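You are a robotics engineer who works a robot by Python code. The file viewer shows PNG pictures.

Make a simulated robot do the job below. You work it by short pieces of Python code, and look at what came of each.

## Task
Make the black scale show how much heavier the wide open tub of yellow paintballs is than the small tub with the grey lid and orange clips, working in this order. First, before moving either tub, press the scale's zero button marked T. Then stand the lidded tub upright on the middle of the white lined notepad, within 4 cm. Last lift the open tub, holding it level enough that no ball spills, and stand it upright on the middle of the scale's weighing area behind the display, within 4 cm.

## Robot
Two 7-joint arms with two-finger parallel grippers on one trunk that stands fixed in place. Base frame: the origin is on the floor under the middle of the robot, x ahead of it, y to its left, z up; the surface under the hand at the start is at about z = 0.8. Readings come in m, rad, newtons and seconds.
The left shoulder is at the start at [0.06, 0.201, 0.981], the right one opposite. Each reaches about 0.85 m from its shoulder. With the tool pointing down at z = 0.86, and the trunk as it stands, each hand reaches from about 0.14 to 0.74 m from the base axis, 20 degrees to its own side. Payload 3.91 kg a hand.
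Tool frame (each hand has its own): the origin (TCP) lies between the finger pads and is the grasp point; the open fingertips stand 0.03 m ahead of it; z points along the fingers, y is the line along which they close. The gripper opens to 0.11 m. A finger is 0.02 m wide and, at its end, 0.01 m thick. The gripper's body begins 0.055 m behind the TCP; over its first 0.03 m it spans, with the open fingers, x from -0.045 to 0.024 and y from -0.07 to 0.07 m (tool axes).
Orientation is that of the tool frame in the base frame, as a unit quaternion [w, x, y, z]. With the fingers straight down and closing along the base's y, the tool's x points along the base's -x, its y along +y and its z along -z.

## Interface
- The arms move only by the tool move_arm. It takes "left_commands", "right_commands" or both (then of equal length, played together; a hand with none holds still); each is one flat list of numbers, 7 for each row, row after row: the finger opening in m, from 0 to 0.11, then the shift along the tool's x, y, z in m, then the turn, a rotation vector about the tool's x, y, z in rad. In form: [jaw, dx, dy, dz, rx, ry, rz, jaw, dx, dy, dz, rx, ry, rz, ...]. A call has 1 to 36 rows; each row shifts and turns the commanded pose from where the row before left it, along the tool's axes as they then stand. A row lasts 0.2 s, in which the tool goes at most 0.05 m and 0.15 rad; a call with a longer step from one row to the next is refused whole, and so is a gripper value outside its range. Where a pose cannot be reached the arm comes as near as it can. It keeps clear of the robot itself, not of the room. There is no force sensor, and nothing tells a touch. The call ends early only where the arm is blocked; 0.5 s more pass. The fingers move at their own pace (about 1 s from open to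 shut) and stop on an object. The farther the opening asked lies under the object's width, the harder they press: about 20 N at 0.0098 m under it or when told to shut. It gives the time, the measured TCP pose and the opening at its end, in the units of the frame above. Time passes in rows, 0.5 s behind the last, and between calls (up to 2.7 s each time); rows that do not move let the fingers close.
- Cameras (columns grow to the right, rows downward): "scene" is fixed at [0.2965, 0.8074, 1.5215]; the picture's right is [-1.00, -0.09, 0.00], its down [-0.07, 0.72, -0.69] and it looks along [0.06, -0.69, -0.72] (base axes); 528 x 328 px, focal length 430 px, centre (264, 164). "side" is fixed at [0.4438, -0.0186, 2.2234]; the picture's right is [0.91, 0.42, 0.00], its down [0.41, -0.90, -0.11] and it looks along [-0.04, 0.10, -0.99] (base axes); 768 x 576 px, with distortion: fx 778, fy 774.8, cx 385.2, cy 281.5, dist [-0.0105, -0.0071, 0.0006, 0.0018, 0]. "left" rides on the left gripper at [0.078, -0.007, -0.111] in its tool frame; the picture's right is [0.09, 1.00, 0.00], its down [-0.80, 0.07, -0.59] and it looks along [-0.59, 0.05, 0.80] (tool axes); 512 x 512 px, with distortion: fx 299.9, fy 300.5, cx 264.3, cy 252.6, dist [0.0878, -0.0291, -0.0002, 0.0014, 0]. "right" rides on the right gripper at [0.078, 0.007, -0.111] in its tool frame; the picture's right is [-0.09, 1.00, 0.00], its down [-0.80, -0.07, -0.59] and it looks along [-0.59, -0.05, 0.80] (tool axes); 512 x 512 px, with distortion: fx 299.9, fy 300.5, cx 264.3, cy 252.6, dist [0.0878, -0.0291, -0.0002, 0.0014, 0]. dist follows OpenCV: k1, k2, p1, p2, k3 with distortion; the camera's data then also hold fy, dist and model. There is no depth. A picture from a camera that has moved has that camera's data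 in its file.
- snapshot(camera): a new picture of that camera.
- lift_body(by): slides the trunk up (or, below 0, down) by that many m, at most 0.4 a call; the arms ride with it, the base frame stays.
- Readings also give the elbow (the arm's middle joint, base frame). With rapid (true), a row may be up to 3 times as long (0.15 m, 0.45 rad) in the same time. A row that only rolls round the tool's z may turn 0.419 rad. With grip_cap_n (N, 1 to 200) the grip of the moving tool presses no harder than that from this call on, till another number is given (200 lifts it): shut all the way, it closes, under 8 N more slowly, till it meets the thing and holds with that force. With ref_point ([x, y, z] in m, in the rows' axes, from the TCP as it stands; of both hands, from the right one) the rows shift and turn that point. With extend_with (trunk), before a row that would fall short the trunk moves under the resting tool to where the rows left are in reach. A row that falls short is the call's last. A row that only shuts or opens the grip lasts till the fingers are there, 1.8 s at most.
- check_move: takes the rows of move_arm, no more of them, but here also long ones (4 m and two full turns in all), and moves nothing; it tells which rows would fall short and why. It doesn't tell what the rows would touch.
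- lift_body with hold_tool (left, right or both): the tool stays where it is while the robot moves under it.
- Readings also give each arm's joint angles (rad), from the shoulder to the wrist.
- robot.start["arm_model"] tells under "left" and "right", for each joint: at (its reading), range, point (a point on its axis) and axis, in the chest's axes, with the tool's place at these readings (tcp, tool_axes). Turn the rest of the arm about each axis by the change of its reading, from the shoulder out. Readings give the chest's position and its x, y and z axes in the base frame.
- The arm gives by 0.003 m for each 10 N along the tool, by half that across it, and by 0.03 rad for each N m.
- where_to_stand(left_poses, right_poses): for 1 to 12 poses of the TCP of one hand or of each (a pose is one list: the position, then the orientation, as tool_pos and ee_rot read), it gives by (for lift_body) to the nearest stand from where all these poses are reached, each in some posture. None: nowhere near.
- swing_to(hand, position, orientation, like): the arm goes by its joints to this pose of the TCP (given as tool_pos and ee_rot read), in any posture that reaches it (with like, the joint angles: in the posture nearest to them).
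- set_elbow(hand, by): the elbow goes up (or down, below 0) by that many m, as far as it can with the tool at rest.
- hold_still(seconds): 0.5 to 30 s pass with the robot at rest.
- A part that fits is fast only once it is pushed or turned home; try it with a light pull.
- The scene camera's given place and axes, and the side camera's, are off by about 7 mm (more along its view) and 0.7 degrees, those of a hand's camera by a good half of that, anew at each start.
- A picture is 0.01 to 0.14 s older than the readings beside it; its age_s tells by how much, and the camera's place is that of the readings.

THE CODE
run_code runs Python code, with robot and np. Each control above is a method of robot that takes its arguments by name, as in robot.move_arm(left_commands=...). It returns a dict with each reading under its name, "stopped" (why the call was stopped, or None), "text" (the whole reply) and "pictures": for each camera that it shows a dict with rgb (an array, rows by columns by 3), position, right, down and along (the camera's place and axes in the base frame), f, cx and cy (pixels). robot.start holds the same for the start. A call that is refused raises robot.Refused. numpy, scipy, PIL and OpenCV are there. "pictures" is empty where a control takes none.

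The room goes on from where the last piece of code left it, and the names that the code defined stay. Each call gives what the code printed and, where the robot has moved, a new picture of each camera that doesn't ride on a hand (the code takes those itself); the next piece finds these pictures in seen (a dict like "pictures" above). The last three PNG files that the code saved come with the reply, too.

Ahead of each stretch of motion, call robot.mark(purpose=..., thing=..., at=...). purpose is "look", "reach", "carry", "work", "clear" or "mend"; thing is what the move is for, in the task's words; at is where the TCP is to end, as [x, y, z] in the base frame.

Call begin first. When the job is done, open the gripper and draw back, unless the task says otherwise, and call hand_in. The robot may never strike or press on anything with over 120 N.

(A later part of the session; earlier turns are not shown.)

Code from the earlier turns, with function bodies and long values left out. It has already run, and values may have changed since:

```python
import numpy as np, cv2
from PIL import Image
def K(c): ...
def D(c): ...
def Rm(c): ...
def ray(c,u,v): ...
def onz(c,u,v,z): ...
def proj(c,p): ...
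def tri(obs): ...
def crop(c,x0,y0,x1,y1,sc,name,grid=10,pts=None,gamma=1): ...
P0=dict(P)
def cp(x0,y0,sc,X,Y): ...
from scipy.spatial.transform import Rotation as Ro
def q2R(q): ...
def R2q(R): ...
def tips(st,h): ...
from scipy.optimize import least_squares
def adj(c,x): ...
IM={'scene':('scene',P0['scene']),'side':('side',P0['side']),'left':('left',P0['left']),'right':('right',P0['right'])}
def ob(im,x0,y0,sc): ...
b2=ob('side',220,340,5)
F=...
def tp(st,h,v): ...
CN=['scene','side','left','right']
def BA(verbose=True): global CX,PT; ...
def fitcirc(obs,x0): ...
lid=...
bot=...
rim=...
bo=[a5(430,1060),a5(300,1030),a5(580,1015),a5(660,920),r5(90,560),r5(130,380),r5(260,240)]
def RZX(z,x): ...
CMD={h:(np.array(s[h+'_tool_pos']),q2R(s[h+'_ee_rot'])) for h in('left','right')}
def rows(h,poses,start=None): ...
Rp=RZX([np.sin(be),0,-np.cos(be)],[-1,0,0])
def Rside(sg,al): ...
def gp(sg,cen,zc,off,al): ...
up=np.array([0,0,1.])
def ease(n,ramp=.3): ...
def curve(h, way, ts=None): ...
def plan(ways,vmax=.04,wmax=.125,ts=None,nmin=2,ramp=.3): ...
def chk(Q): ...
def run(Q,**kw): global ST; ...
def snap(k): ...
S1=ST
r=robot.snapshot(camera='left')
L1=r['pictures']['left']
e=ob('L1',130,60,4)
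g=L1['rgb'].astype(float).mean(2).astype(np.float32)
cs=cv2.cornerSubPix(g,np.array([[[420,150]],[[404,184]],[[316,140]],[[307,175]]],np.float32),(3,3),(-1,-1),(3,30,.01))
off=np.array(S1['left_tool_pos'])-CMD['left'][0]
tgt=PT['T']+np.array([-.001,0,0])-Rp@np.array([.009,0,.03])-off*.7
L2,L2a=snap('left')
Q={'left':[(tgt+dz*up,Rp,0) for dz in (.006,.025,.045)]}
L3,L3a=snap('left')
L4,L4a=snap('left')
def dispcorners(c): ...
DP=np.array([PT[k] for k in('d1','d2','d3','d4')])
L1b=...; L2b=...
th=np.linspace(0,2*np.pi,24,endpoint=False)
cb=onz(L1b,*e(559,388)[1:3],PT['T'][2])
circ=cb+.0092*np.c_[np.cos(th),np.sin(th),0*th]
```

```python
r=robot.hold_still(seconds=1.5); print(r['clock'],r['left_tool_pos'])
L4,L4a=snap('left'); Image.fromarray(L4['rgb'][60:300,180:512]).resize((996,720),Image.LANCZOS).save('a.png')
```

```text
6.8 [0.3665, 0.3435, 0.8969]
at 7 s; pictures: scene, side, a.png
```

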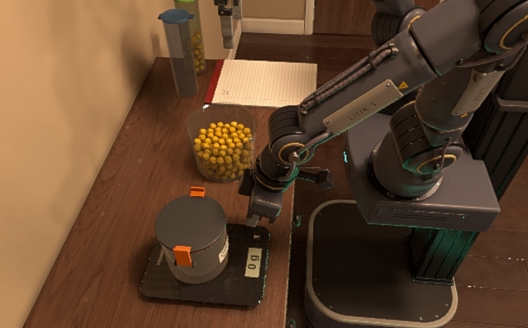

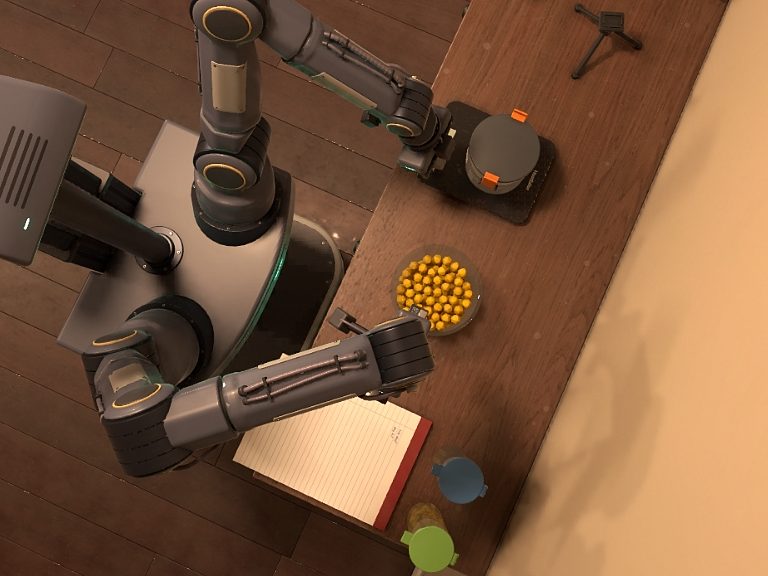

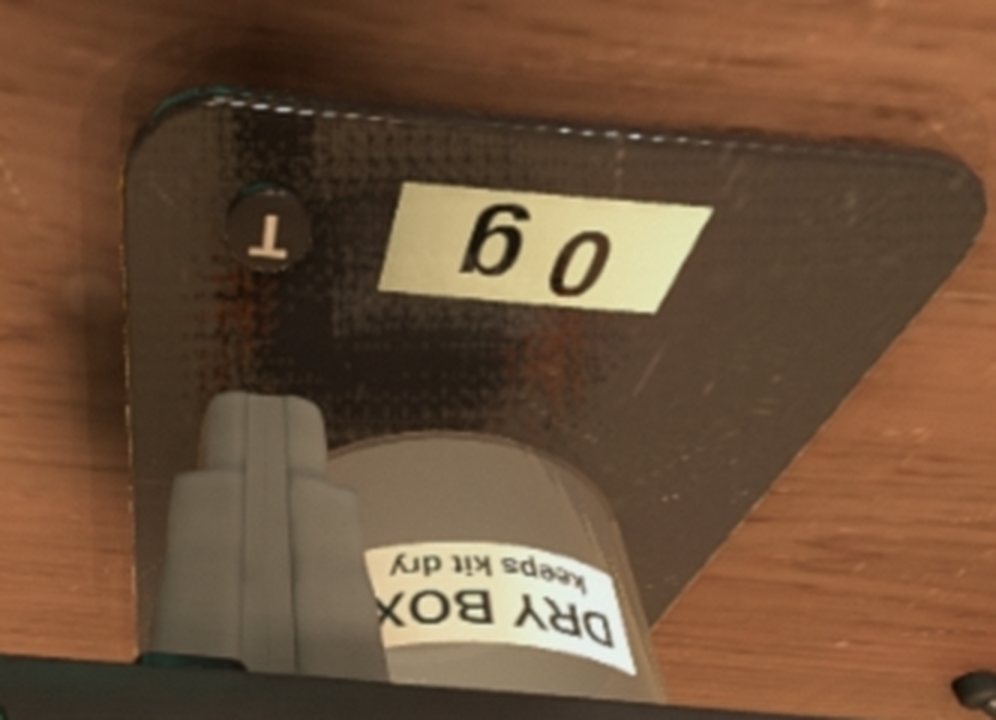

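```python
offs=np.array([[-3,-.1,.9],[-2.7,-2.4,1.6],[-1.8,-2.1,1.4],[-3.1,-1.1,1.3]]).mean(0)/1000
CMD['left']=(CMD['left'][0]+offs,CMD['left'][1]); print(CMD['left'][0])
C={k:adj(P0[k],CX[k]) for k in CN}
for nm,o_,x0 in(('lid',lid,[.47,.4,.93,.057]),('bot',bot,[.47,.4,.82,.057]),('rim',rim,[.47,.15,.93,.075]),('bo',bo,[.47,.15,.8,.065])): print(nm,fitcirc(o_,x0)[0])
def box(x0,x1,y0,y1,z0,z1,n=6):
    g=np.stack(np.meshgrid(np.linspace(x0,x1,n),np.linspace(y0,y1,n),np.linspace(z0,z1,n)),-1).reshape(-1,3);return g
def handpts(p,R,j,fing=True):
    B=[box(-.045,.024,-.07,.07,-.055,-.11),box(-.07,.045,-.045,.045,-.095,-.25),box(.06,.1,-.025,.025,-.095,-.135,4)]
    if fing: B+=[box(-.01,.01,sg*j/2,sg*(j/2+.012),.03,-.055) for sg in(1,-1)]
    return np.vstack(B)@R.T+p
def dcyl(X,c,r,z1,z0=.79):
    dr=np.hypot(X[:,0]-c[0],X[:,1]-c[1])-r; dz=np.maximum(X[:,2]-z1,z0-X[:,2])
    return np.min(np.where((dr>0)|(dz>0),np.hypot(np.maximum(dr,0),np.maximum(dz,0)),np.maximum(dr,dz)))
tub=np.array([.4715,.3997]); big=np.array([.4645,.1315])
al=np.radians(33)
G={h:gp(sg,tub,.888,.036,al) for h,sg in(('left',1),('right',-1))}
PRE={h:G[h][0]-G[h][1][:,2]*.055 for h in G}
print(G['left'][0],G['right'][0],PRE)
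def mixR(R0,R1,t): return Ro.from_rotvec(Ro.from_matrix(R1@R0.T).as_rotvec()*t).as_matrix()@R0
RL,RR=G['left'][1],G['right'][1]
W={'left':[(np.array([.365,.41,.965]),mixR(CMD['left'][1],RL,.3),.03),(np.array([.42,.495,.99]),mixR(CMD['left'][1],RL,.72),.09),(PRE['left'],RL,.11)],
   'right':[(np.array([.455,.11,1.07]),mixR(CMD['right'][1],RR,.35),.11),(np.array([.466,.23,1.02]),mixR(CMD['right'][1],RR,.75),.11),(PRE['right'],RR,.11)]}
Q=plan(W,ts=[0,.33,.7,1],wmax=.135)
from scipy.spatial import cKDTree
for i in range(len(Q['left'])):
    A=handpts(*Q['left'][i]);B=handpts(*Q['right'][i])
    print(i,Q['left'][i][0].round(3),Q['right'][i][0].round(3),'L tub %.3f R tub %.3f R big %.3f LR %.3f'%(dcyl(A,tub,.061,.94),dcyl(B,tub,.061,.94),dcyl(B,big,.078,.914),cKDTree(A).query(B)[0].min()))
print(chk(Q))
```

```text
[0.3656522  0.34417214 0.89681665]
lid [0.471  0.3996 0.9314 0.0607]
bot [0.4716 0.3998 0.8194 0.0562]
rim [0.4639 0.1323 0.9131 0.0781]
bo [0.4642 0.1297 0.8002 0.0653]
[0.4715     0.46042588 0.90771373] [0.4715     0.33897412 0.90771373] {'left': array([0.4715    , 0.49038102, 0.95384061]), 'right': array([0.4715    , 0.30901898, 0.95384061])}
0 [0.366 0.346 0.9  ] [0.447 0.006 1.092] L tub 0.031 R tub 0.293 R big 0.148 LR 0.216
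1 [0.365 0.35  0.905] [0.447 0.013 1.091] L tub 0.035 R tub 0.286 R big 0.148 LR 0.214
2 [0.365 0.356 0.913] [0.448 0.023 1.09 ] L tub 0.033 R tub 0.277 R big 0.147 LR 0.210
3 [0.365 0.363 0.923] [0.449 0.036 1.087] L tub 0.033 R tub 0.264 R big 0.145 LR 0.206
4 [0.365 0.373 0.935] [0.45  0.052 1.084] L tub 0.033 R tub 0.248 R big 0.143 LR 0.204
5 [0.365 0.386 0.948] [0.452 0.072 1.08 ] L tub 0.031 R tub 0.229 R big 0.135 LR 0.202
6 [0.365 0.399 0.958] [0.454 0.093 1.075] L tub 0.026 R tub 0.210 R big 0.125 LR 0.200
7 [0.365 0.412 0.966] [0.455 0.113 1.069] L tub 0.021 R tub 0.192 R big 0.117 LR 0.198
8 [0.369 0.429 0.972] [0.457 0.135 1.063] L tub 0.015 R tub 0.174 R big 0.109 LR 0.197
9 [0.377 0.448 0.978] [0.459 0.156 1.055] L tub 0.015 R tub 0.156 R big 0.101 LR 0.198
10 [0.388 0.467 0.983] [0.461 0.177 1.046] L tub 0.020 R tub 0.139 R big 0.093 LR 0.201
11 [0.401 0.483 0.987] [0.463 0.198 1.037] L tub 0.024 R tub 0.122 R big 0.084 LR 0.194
12 [0.413 0.493 0.99 ] [0.465 0.218 1.027] L tub 0.027 R tub 0.106 R big 0.075 LR 0.180
13 [0.424 0.495 0.99 ] [0.467 0.237 1.016] L tub 0.028 R tub 0.089 R big 0.071 LR 0.164
14 [0.434 0.495 0.986] [0.468 0.255 1.004] L tub 0.026 R tub 0.072 R big 0.072 LR 0.149
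15 [0.445 0.494 0.98 ] [0.469 0.271 0.991] L tub 0.021 R tub 0.056 R big 0.079 LR 0.138
16 [0.453 0.494 0.973] [0.47  0.284 0.979] L tub 0.017 R tub 0.043 R big 0.088 LR 0.130
17 [0.461 0.493 0.966] [0.471 0.294 0.969] L tub 0.017 R tub 0.034 R big 0.080 LR 0.124
18 [0.466 0.492 0.96 ] [0.471 0.302 0.962] L tub 0.020 R tub 0.029 R big 0.074 LR 0.120
19 [0.47  0.491 0.956] [0.471 0.307 0.956] L tub 0.023 R tub 0.026 R big 0.071 LR 0.118
20 [0.472 0.49  0.954] [0.472 0.309 0.954] L tub 0.025 R tub 0.025 R big 0.069 LR 0.117
every row is in reach
at 7 s; pictures: scene, side
```

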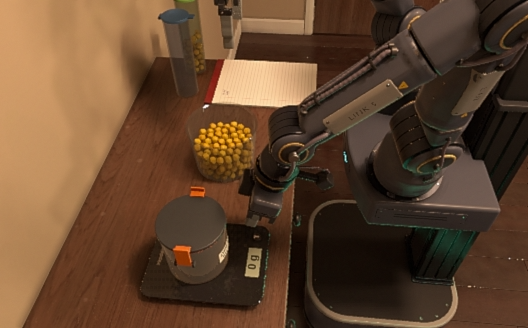

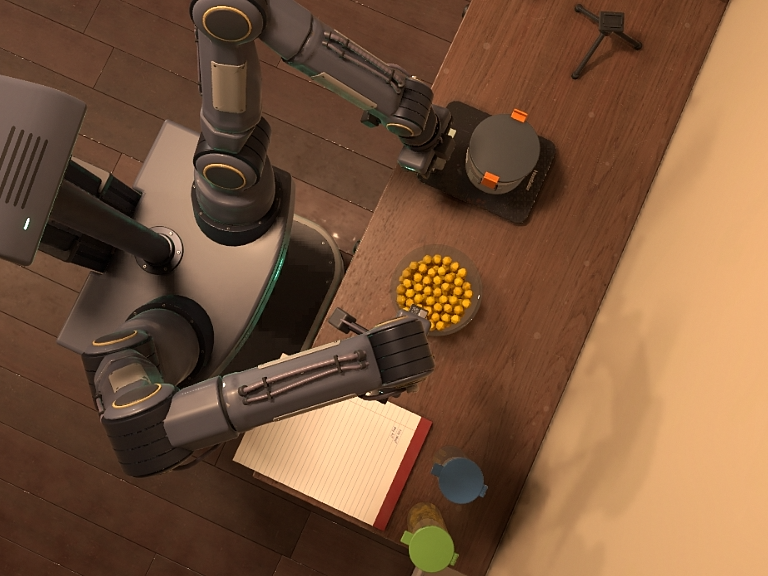

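```python
W['left']=[(np.array([.362,.405,.98]),mixR(CMD['left'][1],RL,.3),.03),(np.array([.425,.497,1.005]),mixR(CMD['left'][1],RL,.75),.09),(PRE['left'],RL,.11)]
Q=plan(W,ts=[0,.33,.7,1],wmax=.14,ramp=.22)
print([round(dcyl(handpts(*q),tub,.061,.94),3) for q in Q['left']])
t=chk(Q);print(t)
if 'every row' in t:
    robot.mark(purpose='reach',thing='small tub with the grey lid and orange clips',at=PRE['left'].tolist())
    run(Q)
    L5,L5a=snap('left');R5,R5a=snap('right');S5=ST
    th=np.linspace(0,2*np.pi,36,endpoint=False)
    def circ(c,r,z): return np.c_[c[0]+r*np.cos(th),c[1]+r*np.sin(th),z+0*th]
    X=np.vstack([circ(tub,.0607,.9314),circ(tub,.056,.817)])
    crop(L5,0,0,512,340,2,'a.png',grid=40,gamma=.8,pts=proj(L5a,X));crop(R5,0,0,512,340,2,'b.png',grid=40,gamma=.8,pts=proj(R5a,X))
```

```text
[np.float64(0.032), np.float64(0.036), np.float64(0.035), np.float64(0.035), np.float64(0.036), np.float64(0.033), np.float64(0.031), np.float64(0.029), np.float64(0.028), np.float64(0.03), np.float64(0.034), np.float64(0.038), np.float64(0.041), np.float64(0.043), np.float64(0.041), np.float64(0.035), np.float64(0.028), np.float64(0.022), np.float64(0.021), np.float64(0.024), np.float64(0.025)]
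every row is in reach
rows 21 stopped None t 12.0
left [0.4723, 0.4915, 0.9544] err mm [0.8 1.1 0.6] rot [ 0.001 -0.006 -0.004] gap 0.1079 q [0.532, 0.689, -0.309, 0.86, 0.36, 1.768, 0.82]
right [0.4693, 0.3075, 0.9546] err mm [-2.2 -1.5  0.8] rot [-0.007  0.002 -0.001] gap 0.1102 q [-0.815, 1.143, -0.026, 0.887, 0.216, 0.962, 2.267]
at 12 s; pictures: scene, side, a.png, b.png
```

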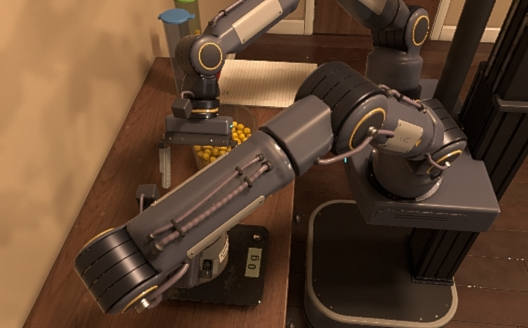

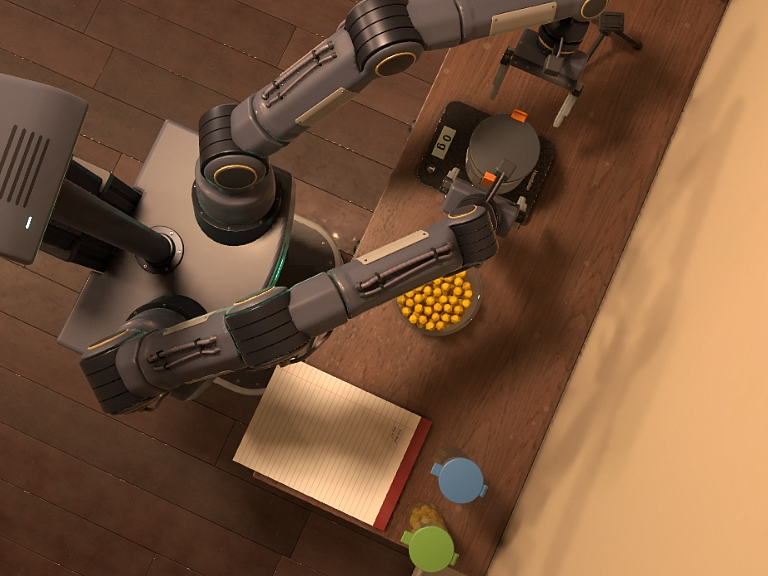

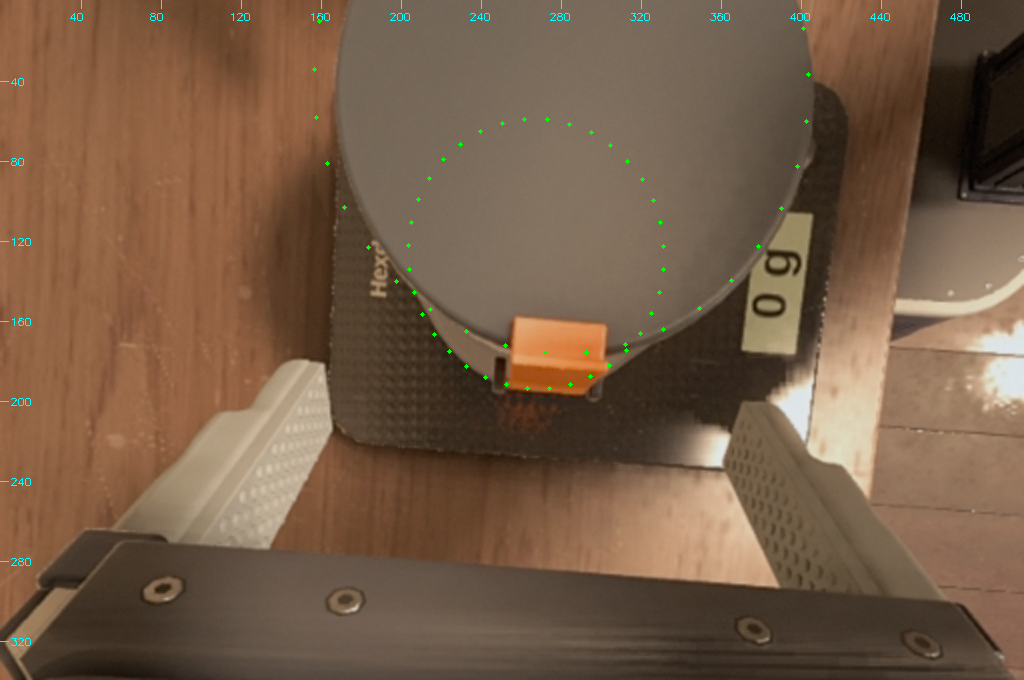

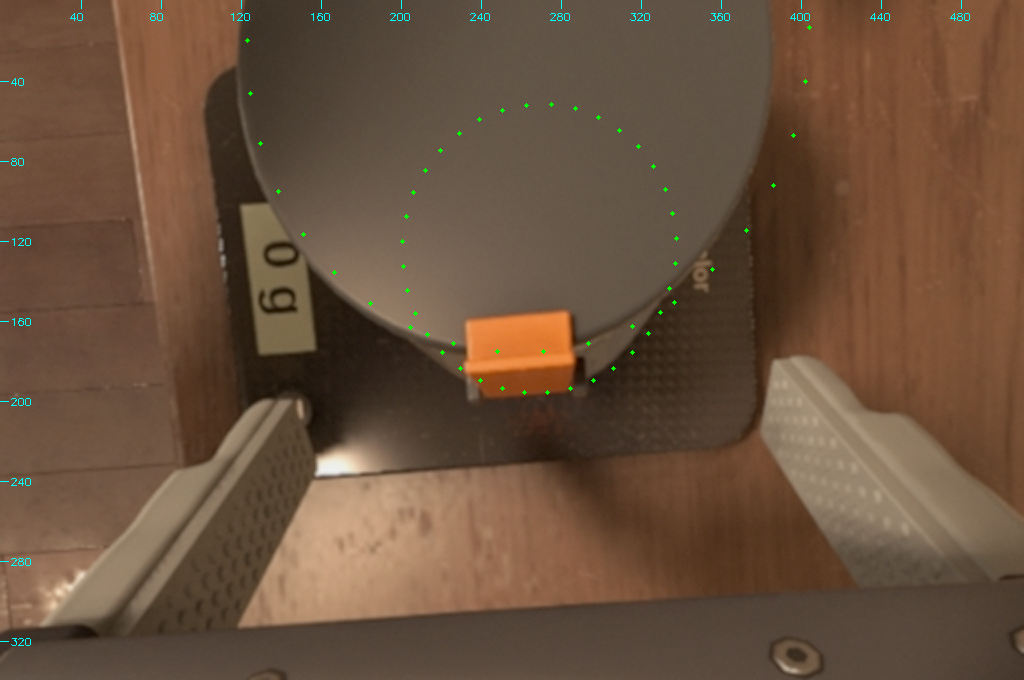

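```python
IM['L5']=('left',L5);IM['R5']=('right',R5)
l5=ob('L5',0,0,2);r6=ob('R5',0,0,2)
for k,o_ in(('d2',l5(812,213,1.2)),('d3',l5(795,353,1.2)),('d4',l5(742,351,1.2)),('cl3',l5(513,318,1.5)),('cl4',l5(607,324,1.5)),
            ('d3',r6(241,205,1.2)),('d2',r6(258,354,1.2)),('d1',r6(316,349,1.2)),('cl2',r6(465,321,1.5)),('cl1',r6(570,311,1.5))): F[k].append(o_)
BA()
C={k:adj(P0[k],CX[k]) for k in CN}
lidL=[l5(346,5),l5(335,90),l5(352,185),l5(400,268),l5(460,325),l5(680,328),l5(750,265),l5(797,185),l5(814,100),l5(801,10)]
lidR=[r6(241,5),r6(238,80),r6(258,175),r6(320,275),r6(400,330),r6(640,322),r6(710,250),r6(755,165),r6(773,70),r6(770,5)]
print(fitcirc(lid,[.47,.4,.93,.057]));print(fitcirc(lidL+lidR,[.47,.4,.93,.057]));print(fitcirc(bot,[.47,.4,.82,.057]))
for nm,oo in(('L',lidL),('R',lidR)):
  for z in(.926,.929,.932):
    X=np.array([onz(adj(IM[i][1],CX[IM[i][0]]),u,v,z) for i,u,v,_ in oo]); o=least_squares(lambda x:np.hypot(X[:,0]-x[0],X[:,1]-x[1])-x[2],[.47,.4,.06]); print(nm,z,o.x.round(4))
```

```text
scene [-0.0064  0.003  -0.0086  0.007   0.0052  0.0014]
side [-0.0001 -0.0019  0.0034 -0.0015  0.0051 -0.0101]
left [-0.0014  0.0029 -0.0036  0.0057 -0.0036  0.0062]
right [-0.0012  0.0024  0.0163 -0.008  -0.008  -0.0039]
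T [0.365  0.3455 0.8212] [0.0009 0.0006 0.0013]
d1 [0.3768 0.3701 0.8185] [0.0007 0.0005 0.0009]
d2 [0.3521 0.3699 0.8185] [0.0006 0.0005 0.0009]
d3 [0.3525 0.4302 0.8182] [0.0006 0.0006 0.0008]
d4 [0.3772 0.4307 0.8184] [0.0007 0.0005 0.0009]
cl1 [0.4793 0.3474 0.9344] [0.001  0.0009 0.0024]
cl2 [0.4553 0.3471 0.9355] [0.0009 0.0009 0.0023]
cl3 [0.4805 0.4523 0.9362] [0.0008 0.001  0.0032]
cl4 [0.4567 0.4524 0.9379] [0.0008 0.0009 0.0025]
n1 [ 0.5525 -0.0777  0.8043] [0.0017 0.0016 0.0028]
n2 [ 0.5312 -0.0769  0.8067] [0.0017 0.0015 0.0027]
n3 [ 0.5297 -0.2872  0.8065] [0.0019 0.0027 0.0028]
n4 [ 0.5512 -0.288   0.8055] [0.002  0.0028 0.0032]
s1 [0.6636 0.1425 0.7981] [0.0016 0.0015 0.0019]
s2 [0.3117 0.5357 0.7984] [0.001  0.0013 0.0021]
s3 [0.3618 0.6129 0.7982] [0.0011 0.0016 0.0021]
s4 [0.6954 0.3027 0.7982] [0.0015 0.0012 0.002 ]
[('cl1', 'side', array([-1.7,  0. ])), ('cl2', 'side', array([-1.3,  0.4])), ('cl3', 'scene', array([-0.2,  1.1])), ('kn', 'left', array([1.5, 1.7])), ('kn', 'left', array([2.2, 1.6])), ('kn', 'left', array([-1.9,  0.8])), ('kn', 'left', array([-2.7,  0.8])), ('kn', 'right', array([-0.7,  1.1])), ('kn', 'right', array([0.2, 1.5])), ('kn', 'right', array([-3.8, -0.6])), ('kn', 'right', array([-2.4,  2.2])), ('kn', 'side', array([1.2, 0.1]))]
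(array([0.4688, 0.3997, 0.9315, 0.0604]), array([-0.4,  0.7, -0.1, -0.5, -0.8,  0.3, -0.2, -0.6, -0.5, -1.2, -0.5,
        2.4,  0.8, -0.8, -0.9, -0.2, -0.2, -0.6,  1.1,  0.4,  1.8]))
(array([0.4678, 0.3993, 0.9298, 0.06  ]), array([ 1. ,  0.6,  0.3,  0. ,  0.9, -0. , -1. , -0.4,  0.2,  0.3,  0.7,
        0.1, -0. , -0.1, -0.7,  1.3, -0.2, -0.8, -1.2, -1.1]))
(array([0.469 , 0.3999, 0.8207, 0.0562]), array([ 0.1,  0.1,  0.2,  0.2, -0.9, -0.3,  1.1, -1.9, -0.7,  0. ,  0.4,
        1.6]))
L 0.926 [0.468  0.3967 0.0617]
L 0.929 [0.4682 0.3984 0.0606]
L 0.932 [0.4685 0.4001 0.0595]
R 0.926 [0.4672 0.4012 0.0612]
R 0.929 [0.4673 0.3994 0.06  ]
R 0.932 [0.4675 0.3976 0.0587]
at 12 s; pictures: none, as the robot has not moved
```

```python
tub=np.array([.468,.3993])
for h in('left','right'): CMD[h]=(CMD[h][0]+.6*(np.array(ST[h+'_tool_pos'])-CMD[h][0]),CMD[h][1])
G={h:gp(sg,tub,.888,.035,al) for h,sg in(('left',1),('right',-1))}
Q=plan({h:[(*G[h],.104)] for h in G},vmax=.018)
robot.mark(purpose='reach',thing='small tub with the grey lid and orange clips',at=G['left'][0].tolist())
run(Q)
L6,L6a=snap('left');R6,R6a=snap('right')
Image.fromarray(np.hstack([L6['rgb'][:340],R6['rgb'][:340]])).resize((1536,510),Image.LANCZOS).save('a.png')
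r=run({h:[(*G[h],.07)] for h in G},grip_cap_n=10)
L7,L7a=snap('left');R7,R7a=snap('right')
Image.fromarray(np.hstack([L7['rgb'][:340],R7['rgb'][:340]])).resize((1536,510),Image.LANCZOS).save('b.png')
```

```text
rows 5 stopped None t 13.7
left [0.4691, 0.4585, 0.9073] err mm [ 1.1 -0.5 -0.4] rot [-0.002 -0.001  0.   ] gap 0.1039 q [0.489, 0.661, -0.307, 1.086, 0.354, 1.574, 0.794]
right [0.4675, 0.3396, 0.9066] err mm [-0.5  0.  -1.1] rot [-0.001 -0.001 -0.   ] gap 0.1077 q [-0.833, 1.272, -0.024, 0.808, 0.222, 0.904, 2.272]
rows 1 stopped None t 15.4
left [0.4693, 0.4592, 0.9074] err mm [ 1.3  0.2 -0.3] rot [ 0.005 -0.    -0.001] gap 0.0841 q [0.489, 0.66, -0.309, 1.084, 0.349, 1.574, 0.792]
right [0.468, 0.3378, 0.9068] err mm [ 0.  -1.8 -0.9] rot [-0.004  0.003 -0.004] gap 0.0822 q [-0.831, 1.267, -0.026, 0.819, 0.223, 0.902, 2.276]
at 15 s; pictures: scene, side, a.png, b.png
```

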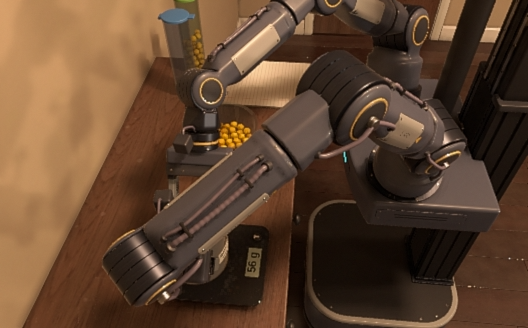

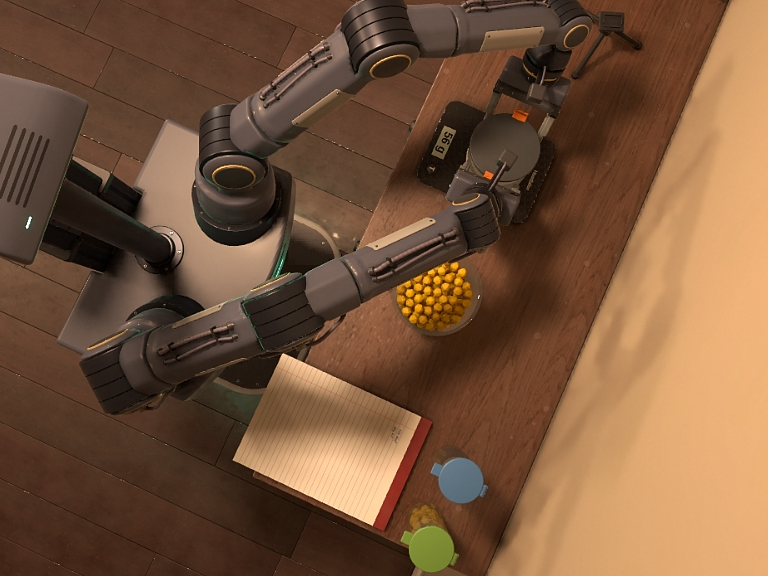

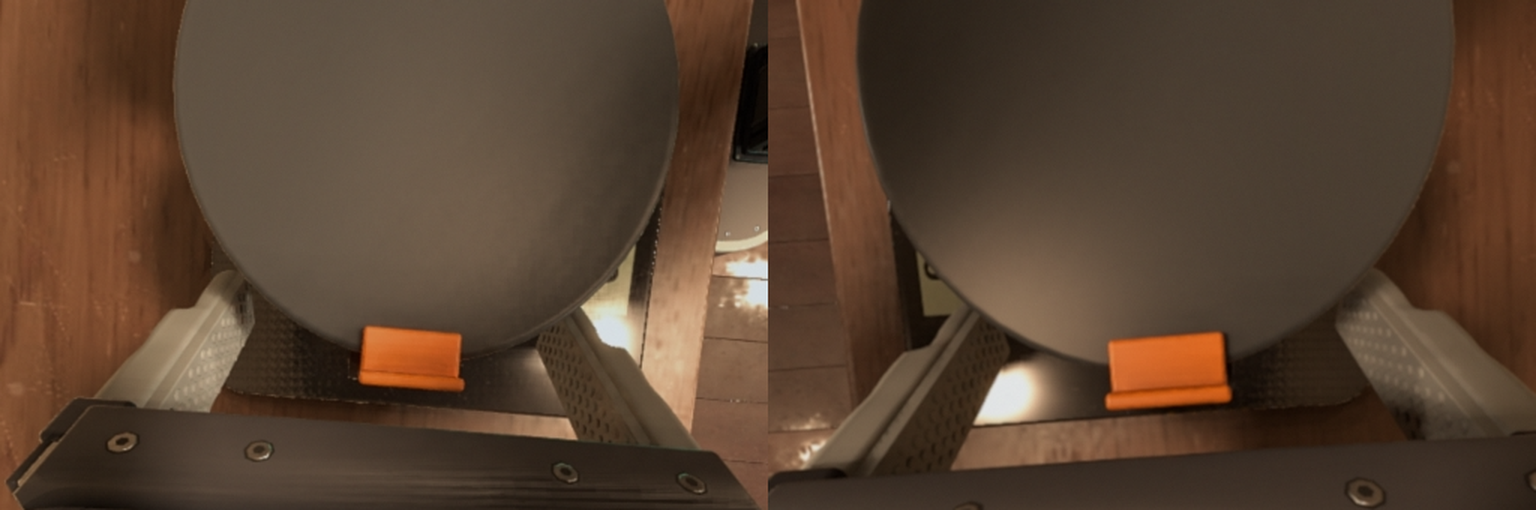

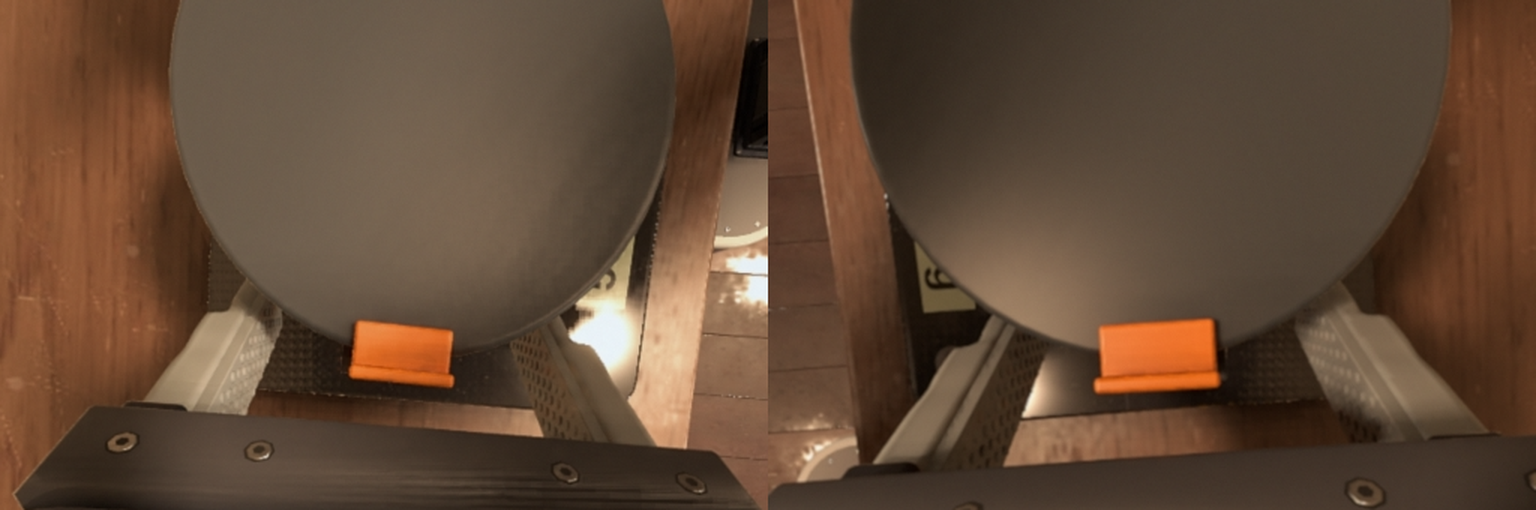

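```python
SD=seen['side']; SDa=adj(SD,CX['side'])
crop(SD,220,340,460,540,5,'b.png',grid=20)
Q=plan({h:[(G[h][0]+.035*up,G[h][1],.066)] for h in G},vmax=.015)
robot.mark(purpose='carry',thing='small tub with the grey lid and orange clips',at=(G['left'][0]+.035*up).tolist())
run(Q)
L8,L8a=snap('left');R8,R8a=snap('right')
Image.fromarray(np.hstack([L8['rgb'][:340],R8['rgb'][:340]])).resize((1536,510),Image.LANCZOS).save('a.png')
```

```text
rows 4 stopped None t 16.8
left [0.4683, 0.461, 0.9418] err mm [ 0.3  2.  -0.9] rot [ 0.002 -0.002  0.004] gap 0.0829 q [0.473, 0.621, -0.309, 1.038, 0.346, 1.651, 0.834]
right [0.4684, 0.337, 0.9419] err mm [ 0.4 -2.6 -0.8] rot [-0.014  0.002 -0.007] gap 0.0812 q [-0.848, 1.243, -0.04, 0.752, 0.216, 0.995, 2.311]
at 17 s; pictures: scene, side, b.png, a.png
```

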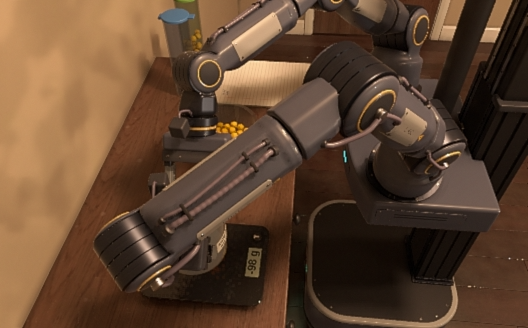

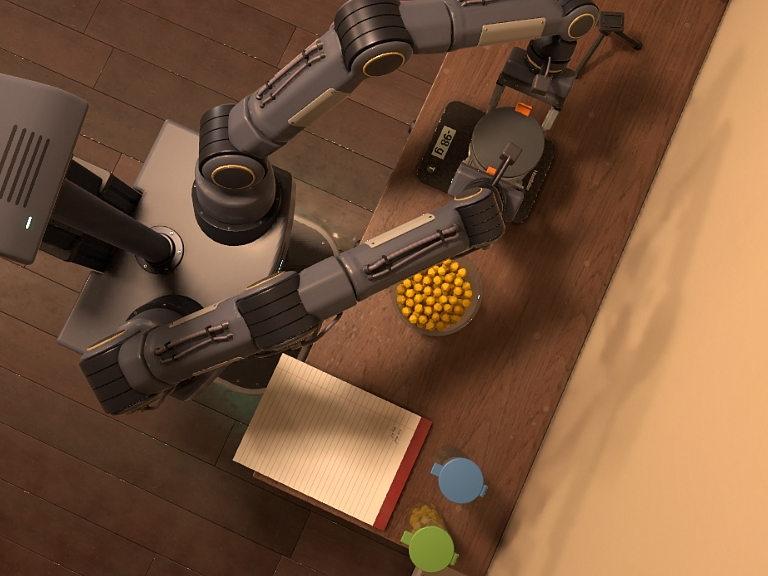

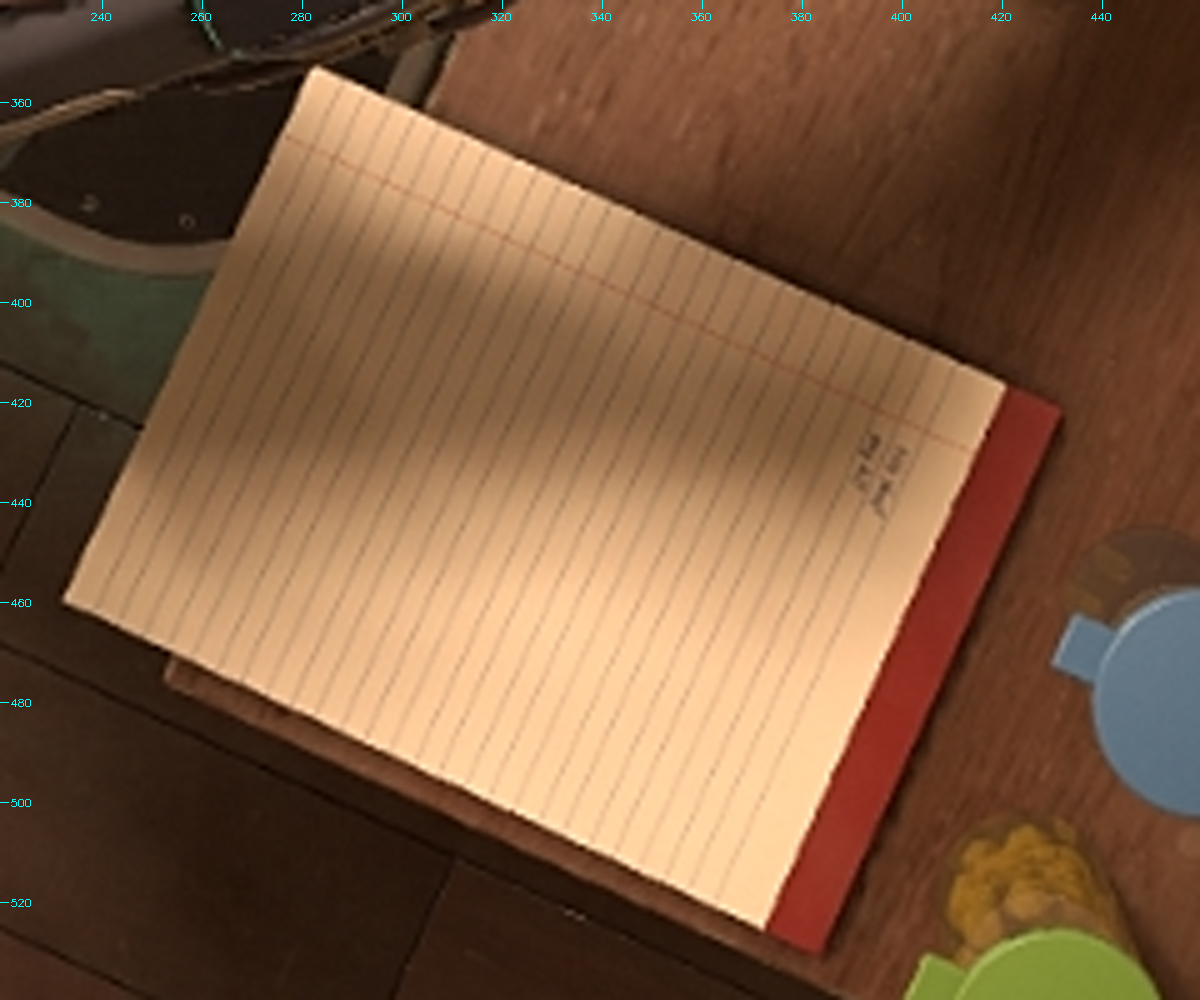

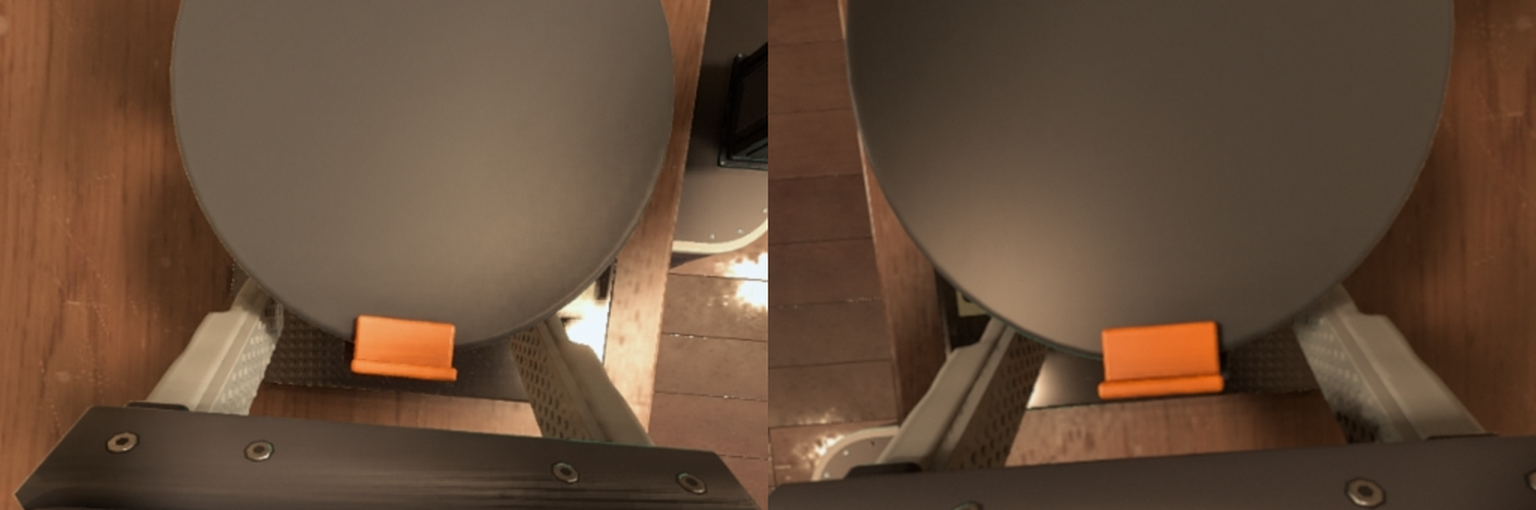

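```python
cor=np.array([onz(SDa,*b2(X,Y)[1:3],.8062) for X,Y in((314,64),(1064,410),(822,956),(63,599))]); print(cor.round(4)); pad=cor.mean(0)[:2]; print(pad)
dpad=np.r_[pad-tub,.8062-.8183]
def both(ds,j): return {h:[(G[h][0]+np.array(d),G[h][1],j) for d in ds] for h in G}
way=[[-.003,-.04,.105],[-.012,-.135,.135],[-.045,-.40,.135],[dpad[0]+.005,-.535,.10],dpad+.025*up]
Q=plan(both(way,.064),vmax=.03,ramp=.2)
for q in Q['left']:
    d=q[0]-G['left'][0]; c_=np.r_[tub,.8183]+d
    print(c_.round(3),round(dcyl(circ(c_,.056,c_[2]),big,.078,.914),3),round(dcyl(handpts(*q),big,.078,.914),3),end=' | ')
t=chk(Q);print(len(Q['left']),t)
if 'every row' in t:
    robot.mark(purpose='carry',thing='small tub with the grey lid and orange clips',at=(G['left'][0]+dpad).tolist())
    run(Q)
    L9,L9a=snap('left');R9,R9a=snap('right');S9=ST
    Image.fromarray(np.hstack([L9['rgb'][:340],R9['rgb'][:340]])).resize((1536,510),Image.LANCZOS).save('a.png')
```

```text
[[ 0.2548 -0.0747  0.8062]
 [ 0.5528 -0.0774  0.8062]
 [ 0.5516 -0.2876  0.8062]
 [ 0.2531 -0.2852  0.8062]]
[ 0.40308375 -0.1812301 ]
[0.468 0.398 0.858] 0.133 0.225 | [0.468 0.395 0.867] 0.13 0.223 | [0.467 0.39  0.881] 0.124 0.22 | [0.467 0.382 0.897] 0.116 0.215 | [0.466 0.369 0.914] 0.104 0.209 | [0.464 0.353 0.928] 0.088 0.198 | [0.462 0.33  0.939] 0.069 0.183 | [0.46  0.303 0.948] 0.05 0.166 | [0.457 0.275 0.953] 0.04 0.149 | [0.454 0.249 0.953] 0.039 0.133 | [0.451 0.223 0.953] 0.039 0.118 | [0.448 0.196 0.953] 0.039 0.106 | [0.445 0.17  0.953] 0.039 0.099 | [0.441 0.143 0.953] 0.039 0.098 | [0.438 0.116 0.953] 0.039 0.098 | [0.434 0.09  0.953] 0.039 0.098 | [0.431 0.063 0.953] 0.039 0.098 | [0.428 0.037 0.953] 0.039 0.098 | [0.424 0.01  0.953] 0.039 0.098 | [ 0.421 -0.016  0.953] 0.044 0.099 | [ 0.418 -0.044  0.949]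 0.06 0.105 | [ 0.415 -0.073  0.943] 0.082 0.116 | [ 0.412 -0.1    0.935] 0.105 0.129 | [ 0.409 -0.123  0.926] 0.127 0.132 | [ 0.408 -0.141  0.914] 0.144 0.13 | [ 0.406 -0.155  0.897] 0.159 0.121 | [ 0.405 -0.166  0.878] 0.169 0.107 | [ 0.404 -0.173  0.86 ] 0.176 0.096 | [ 0.403 -0.178  0.846] 0.181 0.088 | [ 0.403 -0.18   0.836] 0.184 0.083 | [ 0.403 -0.181  0.831] 0.185 0.081 | 31 every row is in reach
rows 31 stopped None t 23.4
left [0.4025, -0.1196, 0.9209] err mm [-0.6  1.9  0.3] rot [ 0.005  0.002 -0.002] gap 0.081 q [-0.572, 0.661, 0.044, 1.754, 0.265, 0.62, 1.967]
right [0.4023, -0.2461, 0.922] err mm [-0.8 -5.1  1.4] rot [-0.007 -0.003 -0.005] gap 0.0794 q [0.056, 0.279, -0.29, 1.861, 0.321, 1.1, 1.077]
at 23 s; pictures: scene, side, a.png
```

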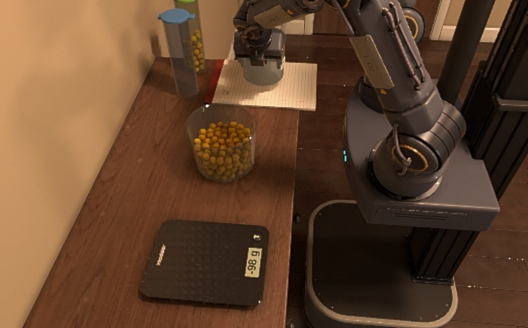

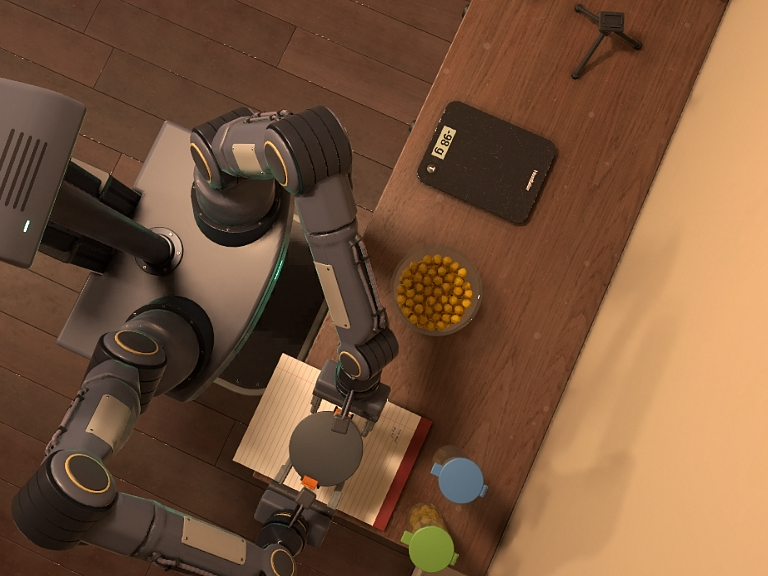

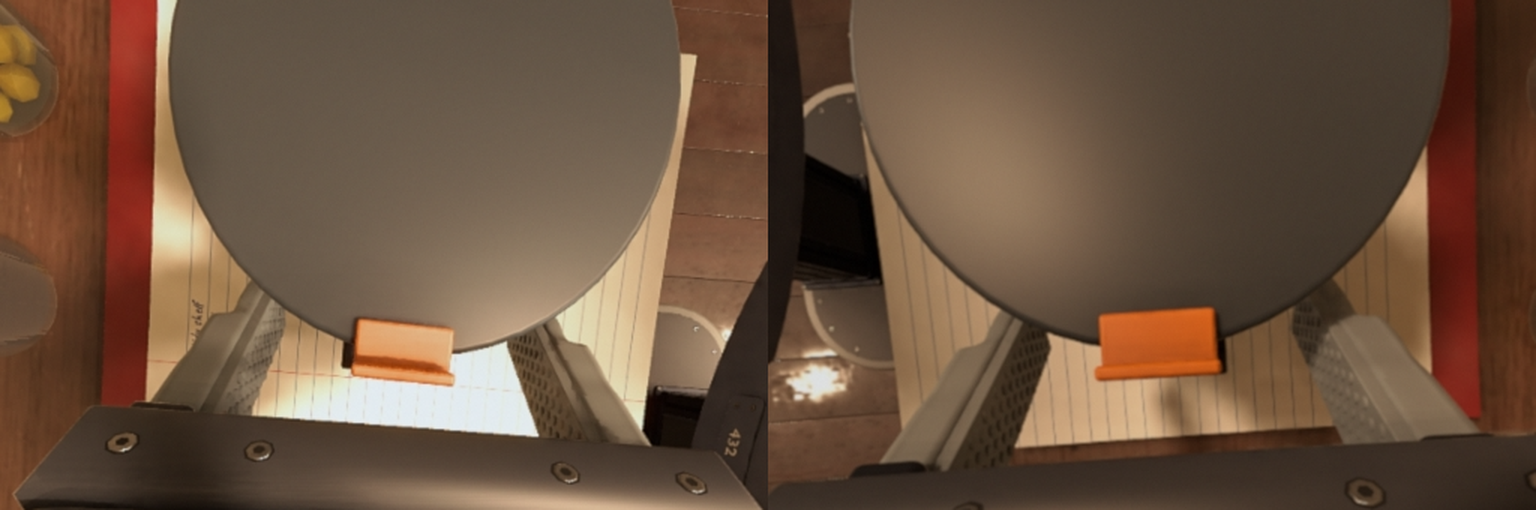

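```python
l9=lambda X,Y:cp(0,0,1.5,X,Y); r9=lambda X,Y:cp(0,0,1.5,X-768,Y)
print(tri([(L9a,*l9(697,55)),(SDa,*b2(63,599)[1:3])]),tri([(R9a,*r9(1480,417)),(SDa,*b2(822,956)[1:3])]))
for z in(.803,.806,.809): print(z,onz(L9a,*l9(697,55),z)[0].round(4),onz(L9a,*l9(648,380),z)[0].round(4),onz(L9a,*l9(151,200),z)[0].round(4),'|',onz(R9a,*r9(900,420),z)[0].round(4),onz(R9a,*r9(1428,200),z)[0].round(4))
print(onz(SDa,*b2(1007,383)[1:3],.8062),onz(SDa,*b2(765,930)[1:3],.8062))
for nm,o_,x0 in(('rim',rim,[.47,.15,.93,.075]),('bo',bo,[.47,.15,.8,.065])): print(nm,fitcirc(o_,x0)[0])
SD2=adj(seen['side'],CX['side']); SC2=adj(seen['scene'],CX['scene'])
crop(seen['side'],405,90,570,235,6,'a.png',gamma=.6)
crop(seen['side'],375,225,500,350,8,'b.png',gamma=.7,pts=proj(SD2,circ([.462,.132],.078,.913)))
```

```text
(array([ 0.253 , -0.2855,  0.805 ]), [array([0.1, 0.1]), array([0., 0.])]) (array([ 0.5516, -0.2875,  0.8055]), [array([0.1, 0.4]), array([ 0.1, -0.2])])
0.803 0.2518 0.2532 0.5328 | 0.2536 0.5329
0.806 0.2537 0.255 0.5314 | 0.2555 0.5313
0.809 0.2556 0.2569 0.53 | 0.2574 0.5297
[ 0.53029097 -0.07694498  0.8062    ] [ 0.52951966 -0.28767496  0.8062    ]
rim [0.4618 0.133  0.914  0.0779]
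bo [0.4618 0.1304 0.8016 0.0652]
at 23 s; pictures: a.png, b.png
```

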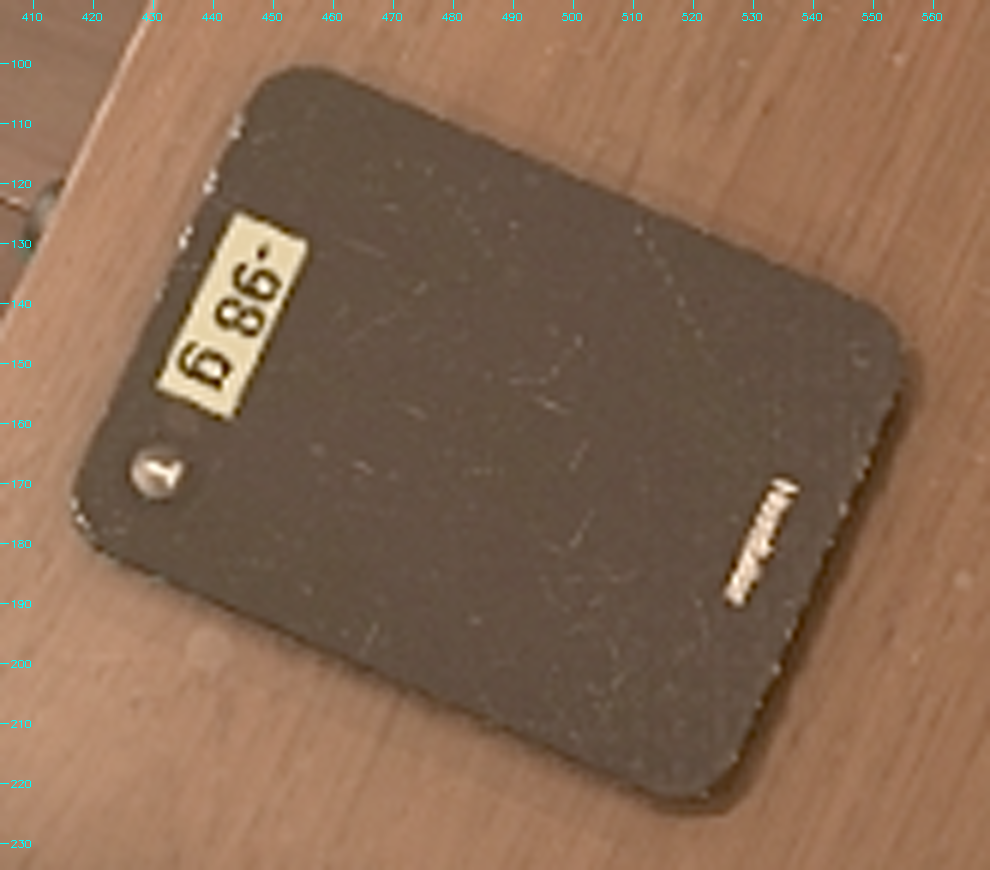

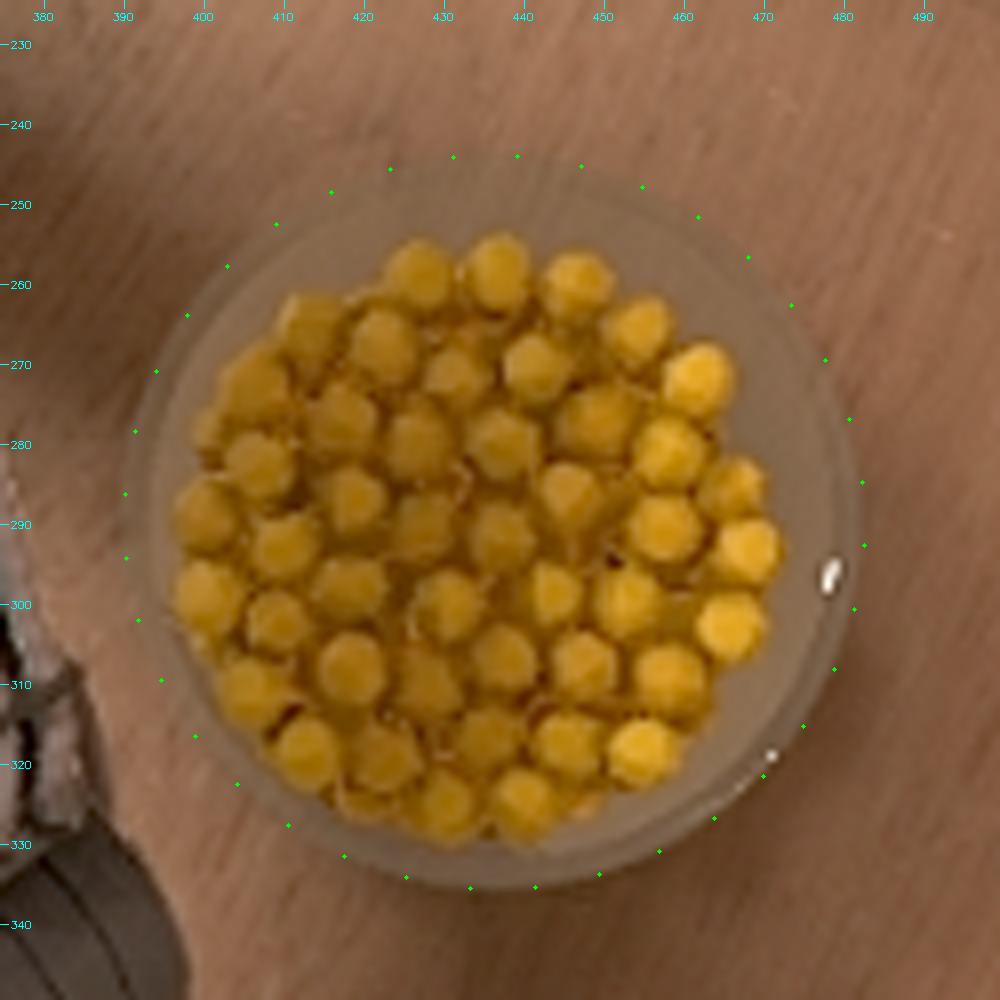

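```python
dset=dpad+np.array([0,.001,-.003])
Q=plan(both([dset],.064),vmax=.011,ramp=.4)
robot.mark(purpose='carry',thing='small tub with the grey lid and orange clips',at=(G['left'][0]+dset).tolist())
run(Q)
La,_=snap('left');Ra,_=snap('right')
Image.fromarray(np.hstack([La['rgb'][:340],Ra['rgb'][:340]])).resize((1536,510),Image.LANCZOS).save('a.png')
robot.mark(purpose='clear',thing='small tub with the grey lid and orange clips',at=(G['left'][0]+dset).tolist())
run({h:[(G[h][0]+dset+np.array([0,sg*.002,0]),G[h][1],.11)]+[(G[h][0]+dset+np.array([0,sg*y,0]),G[h][1],.11) for y in(.003,.004)] for h,sg in(('left',1),('right',-1))})
Lb,Lba=snap('left');Rb,Rba=snap('right')
Image.fromarray(np.hstack([Lb['rgb'][:340],Rb['rgb'][:340]])).resize((1536,510),Image.LANCZOS).save('b.png')
```

```text
rows 4 stopped None t 25.2
left [0.4048, -0.1187, 0.8953] err mm [1.7 1.8 2.7] rot [-0.    -0.005 -0.007] gap 0.081 q [-0.532, 0.703, 0.068, 1.782, 0.284, 0.546, 1.909]
right [0.4022, -0.2445, 0.8953] err mm [-0.9 -4.5  2.7] rot [-0.008 -0.01  -0.006] gap 0.0792 q [0.086, 0.33, -0.288, 1.887, 0.351, 1.035, 1.014]
rows 3 stopped None t 26.9
left [0.4048, -0.117, 0.892] err mm [ 1.7 -0.5 -0.6] rot [-0.002 -0.002 -0.001] gap 0.1101 q [-0.527, 0.705, 0.066, 1.791, 0.286, 0.538, 1.906]
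right [0.4016, -0.2432, 0.8933] err mm [-1.5  0.8  0.7] rot [ 0.     0.002 -0.008] gap 0.1098 q [0.089, 0.339, -0.286, 1.89, 0.36, 1.035, 1.012]
at 27 s; pictures: scene, side, a.png, b.png
```

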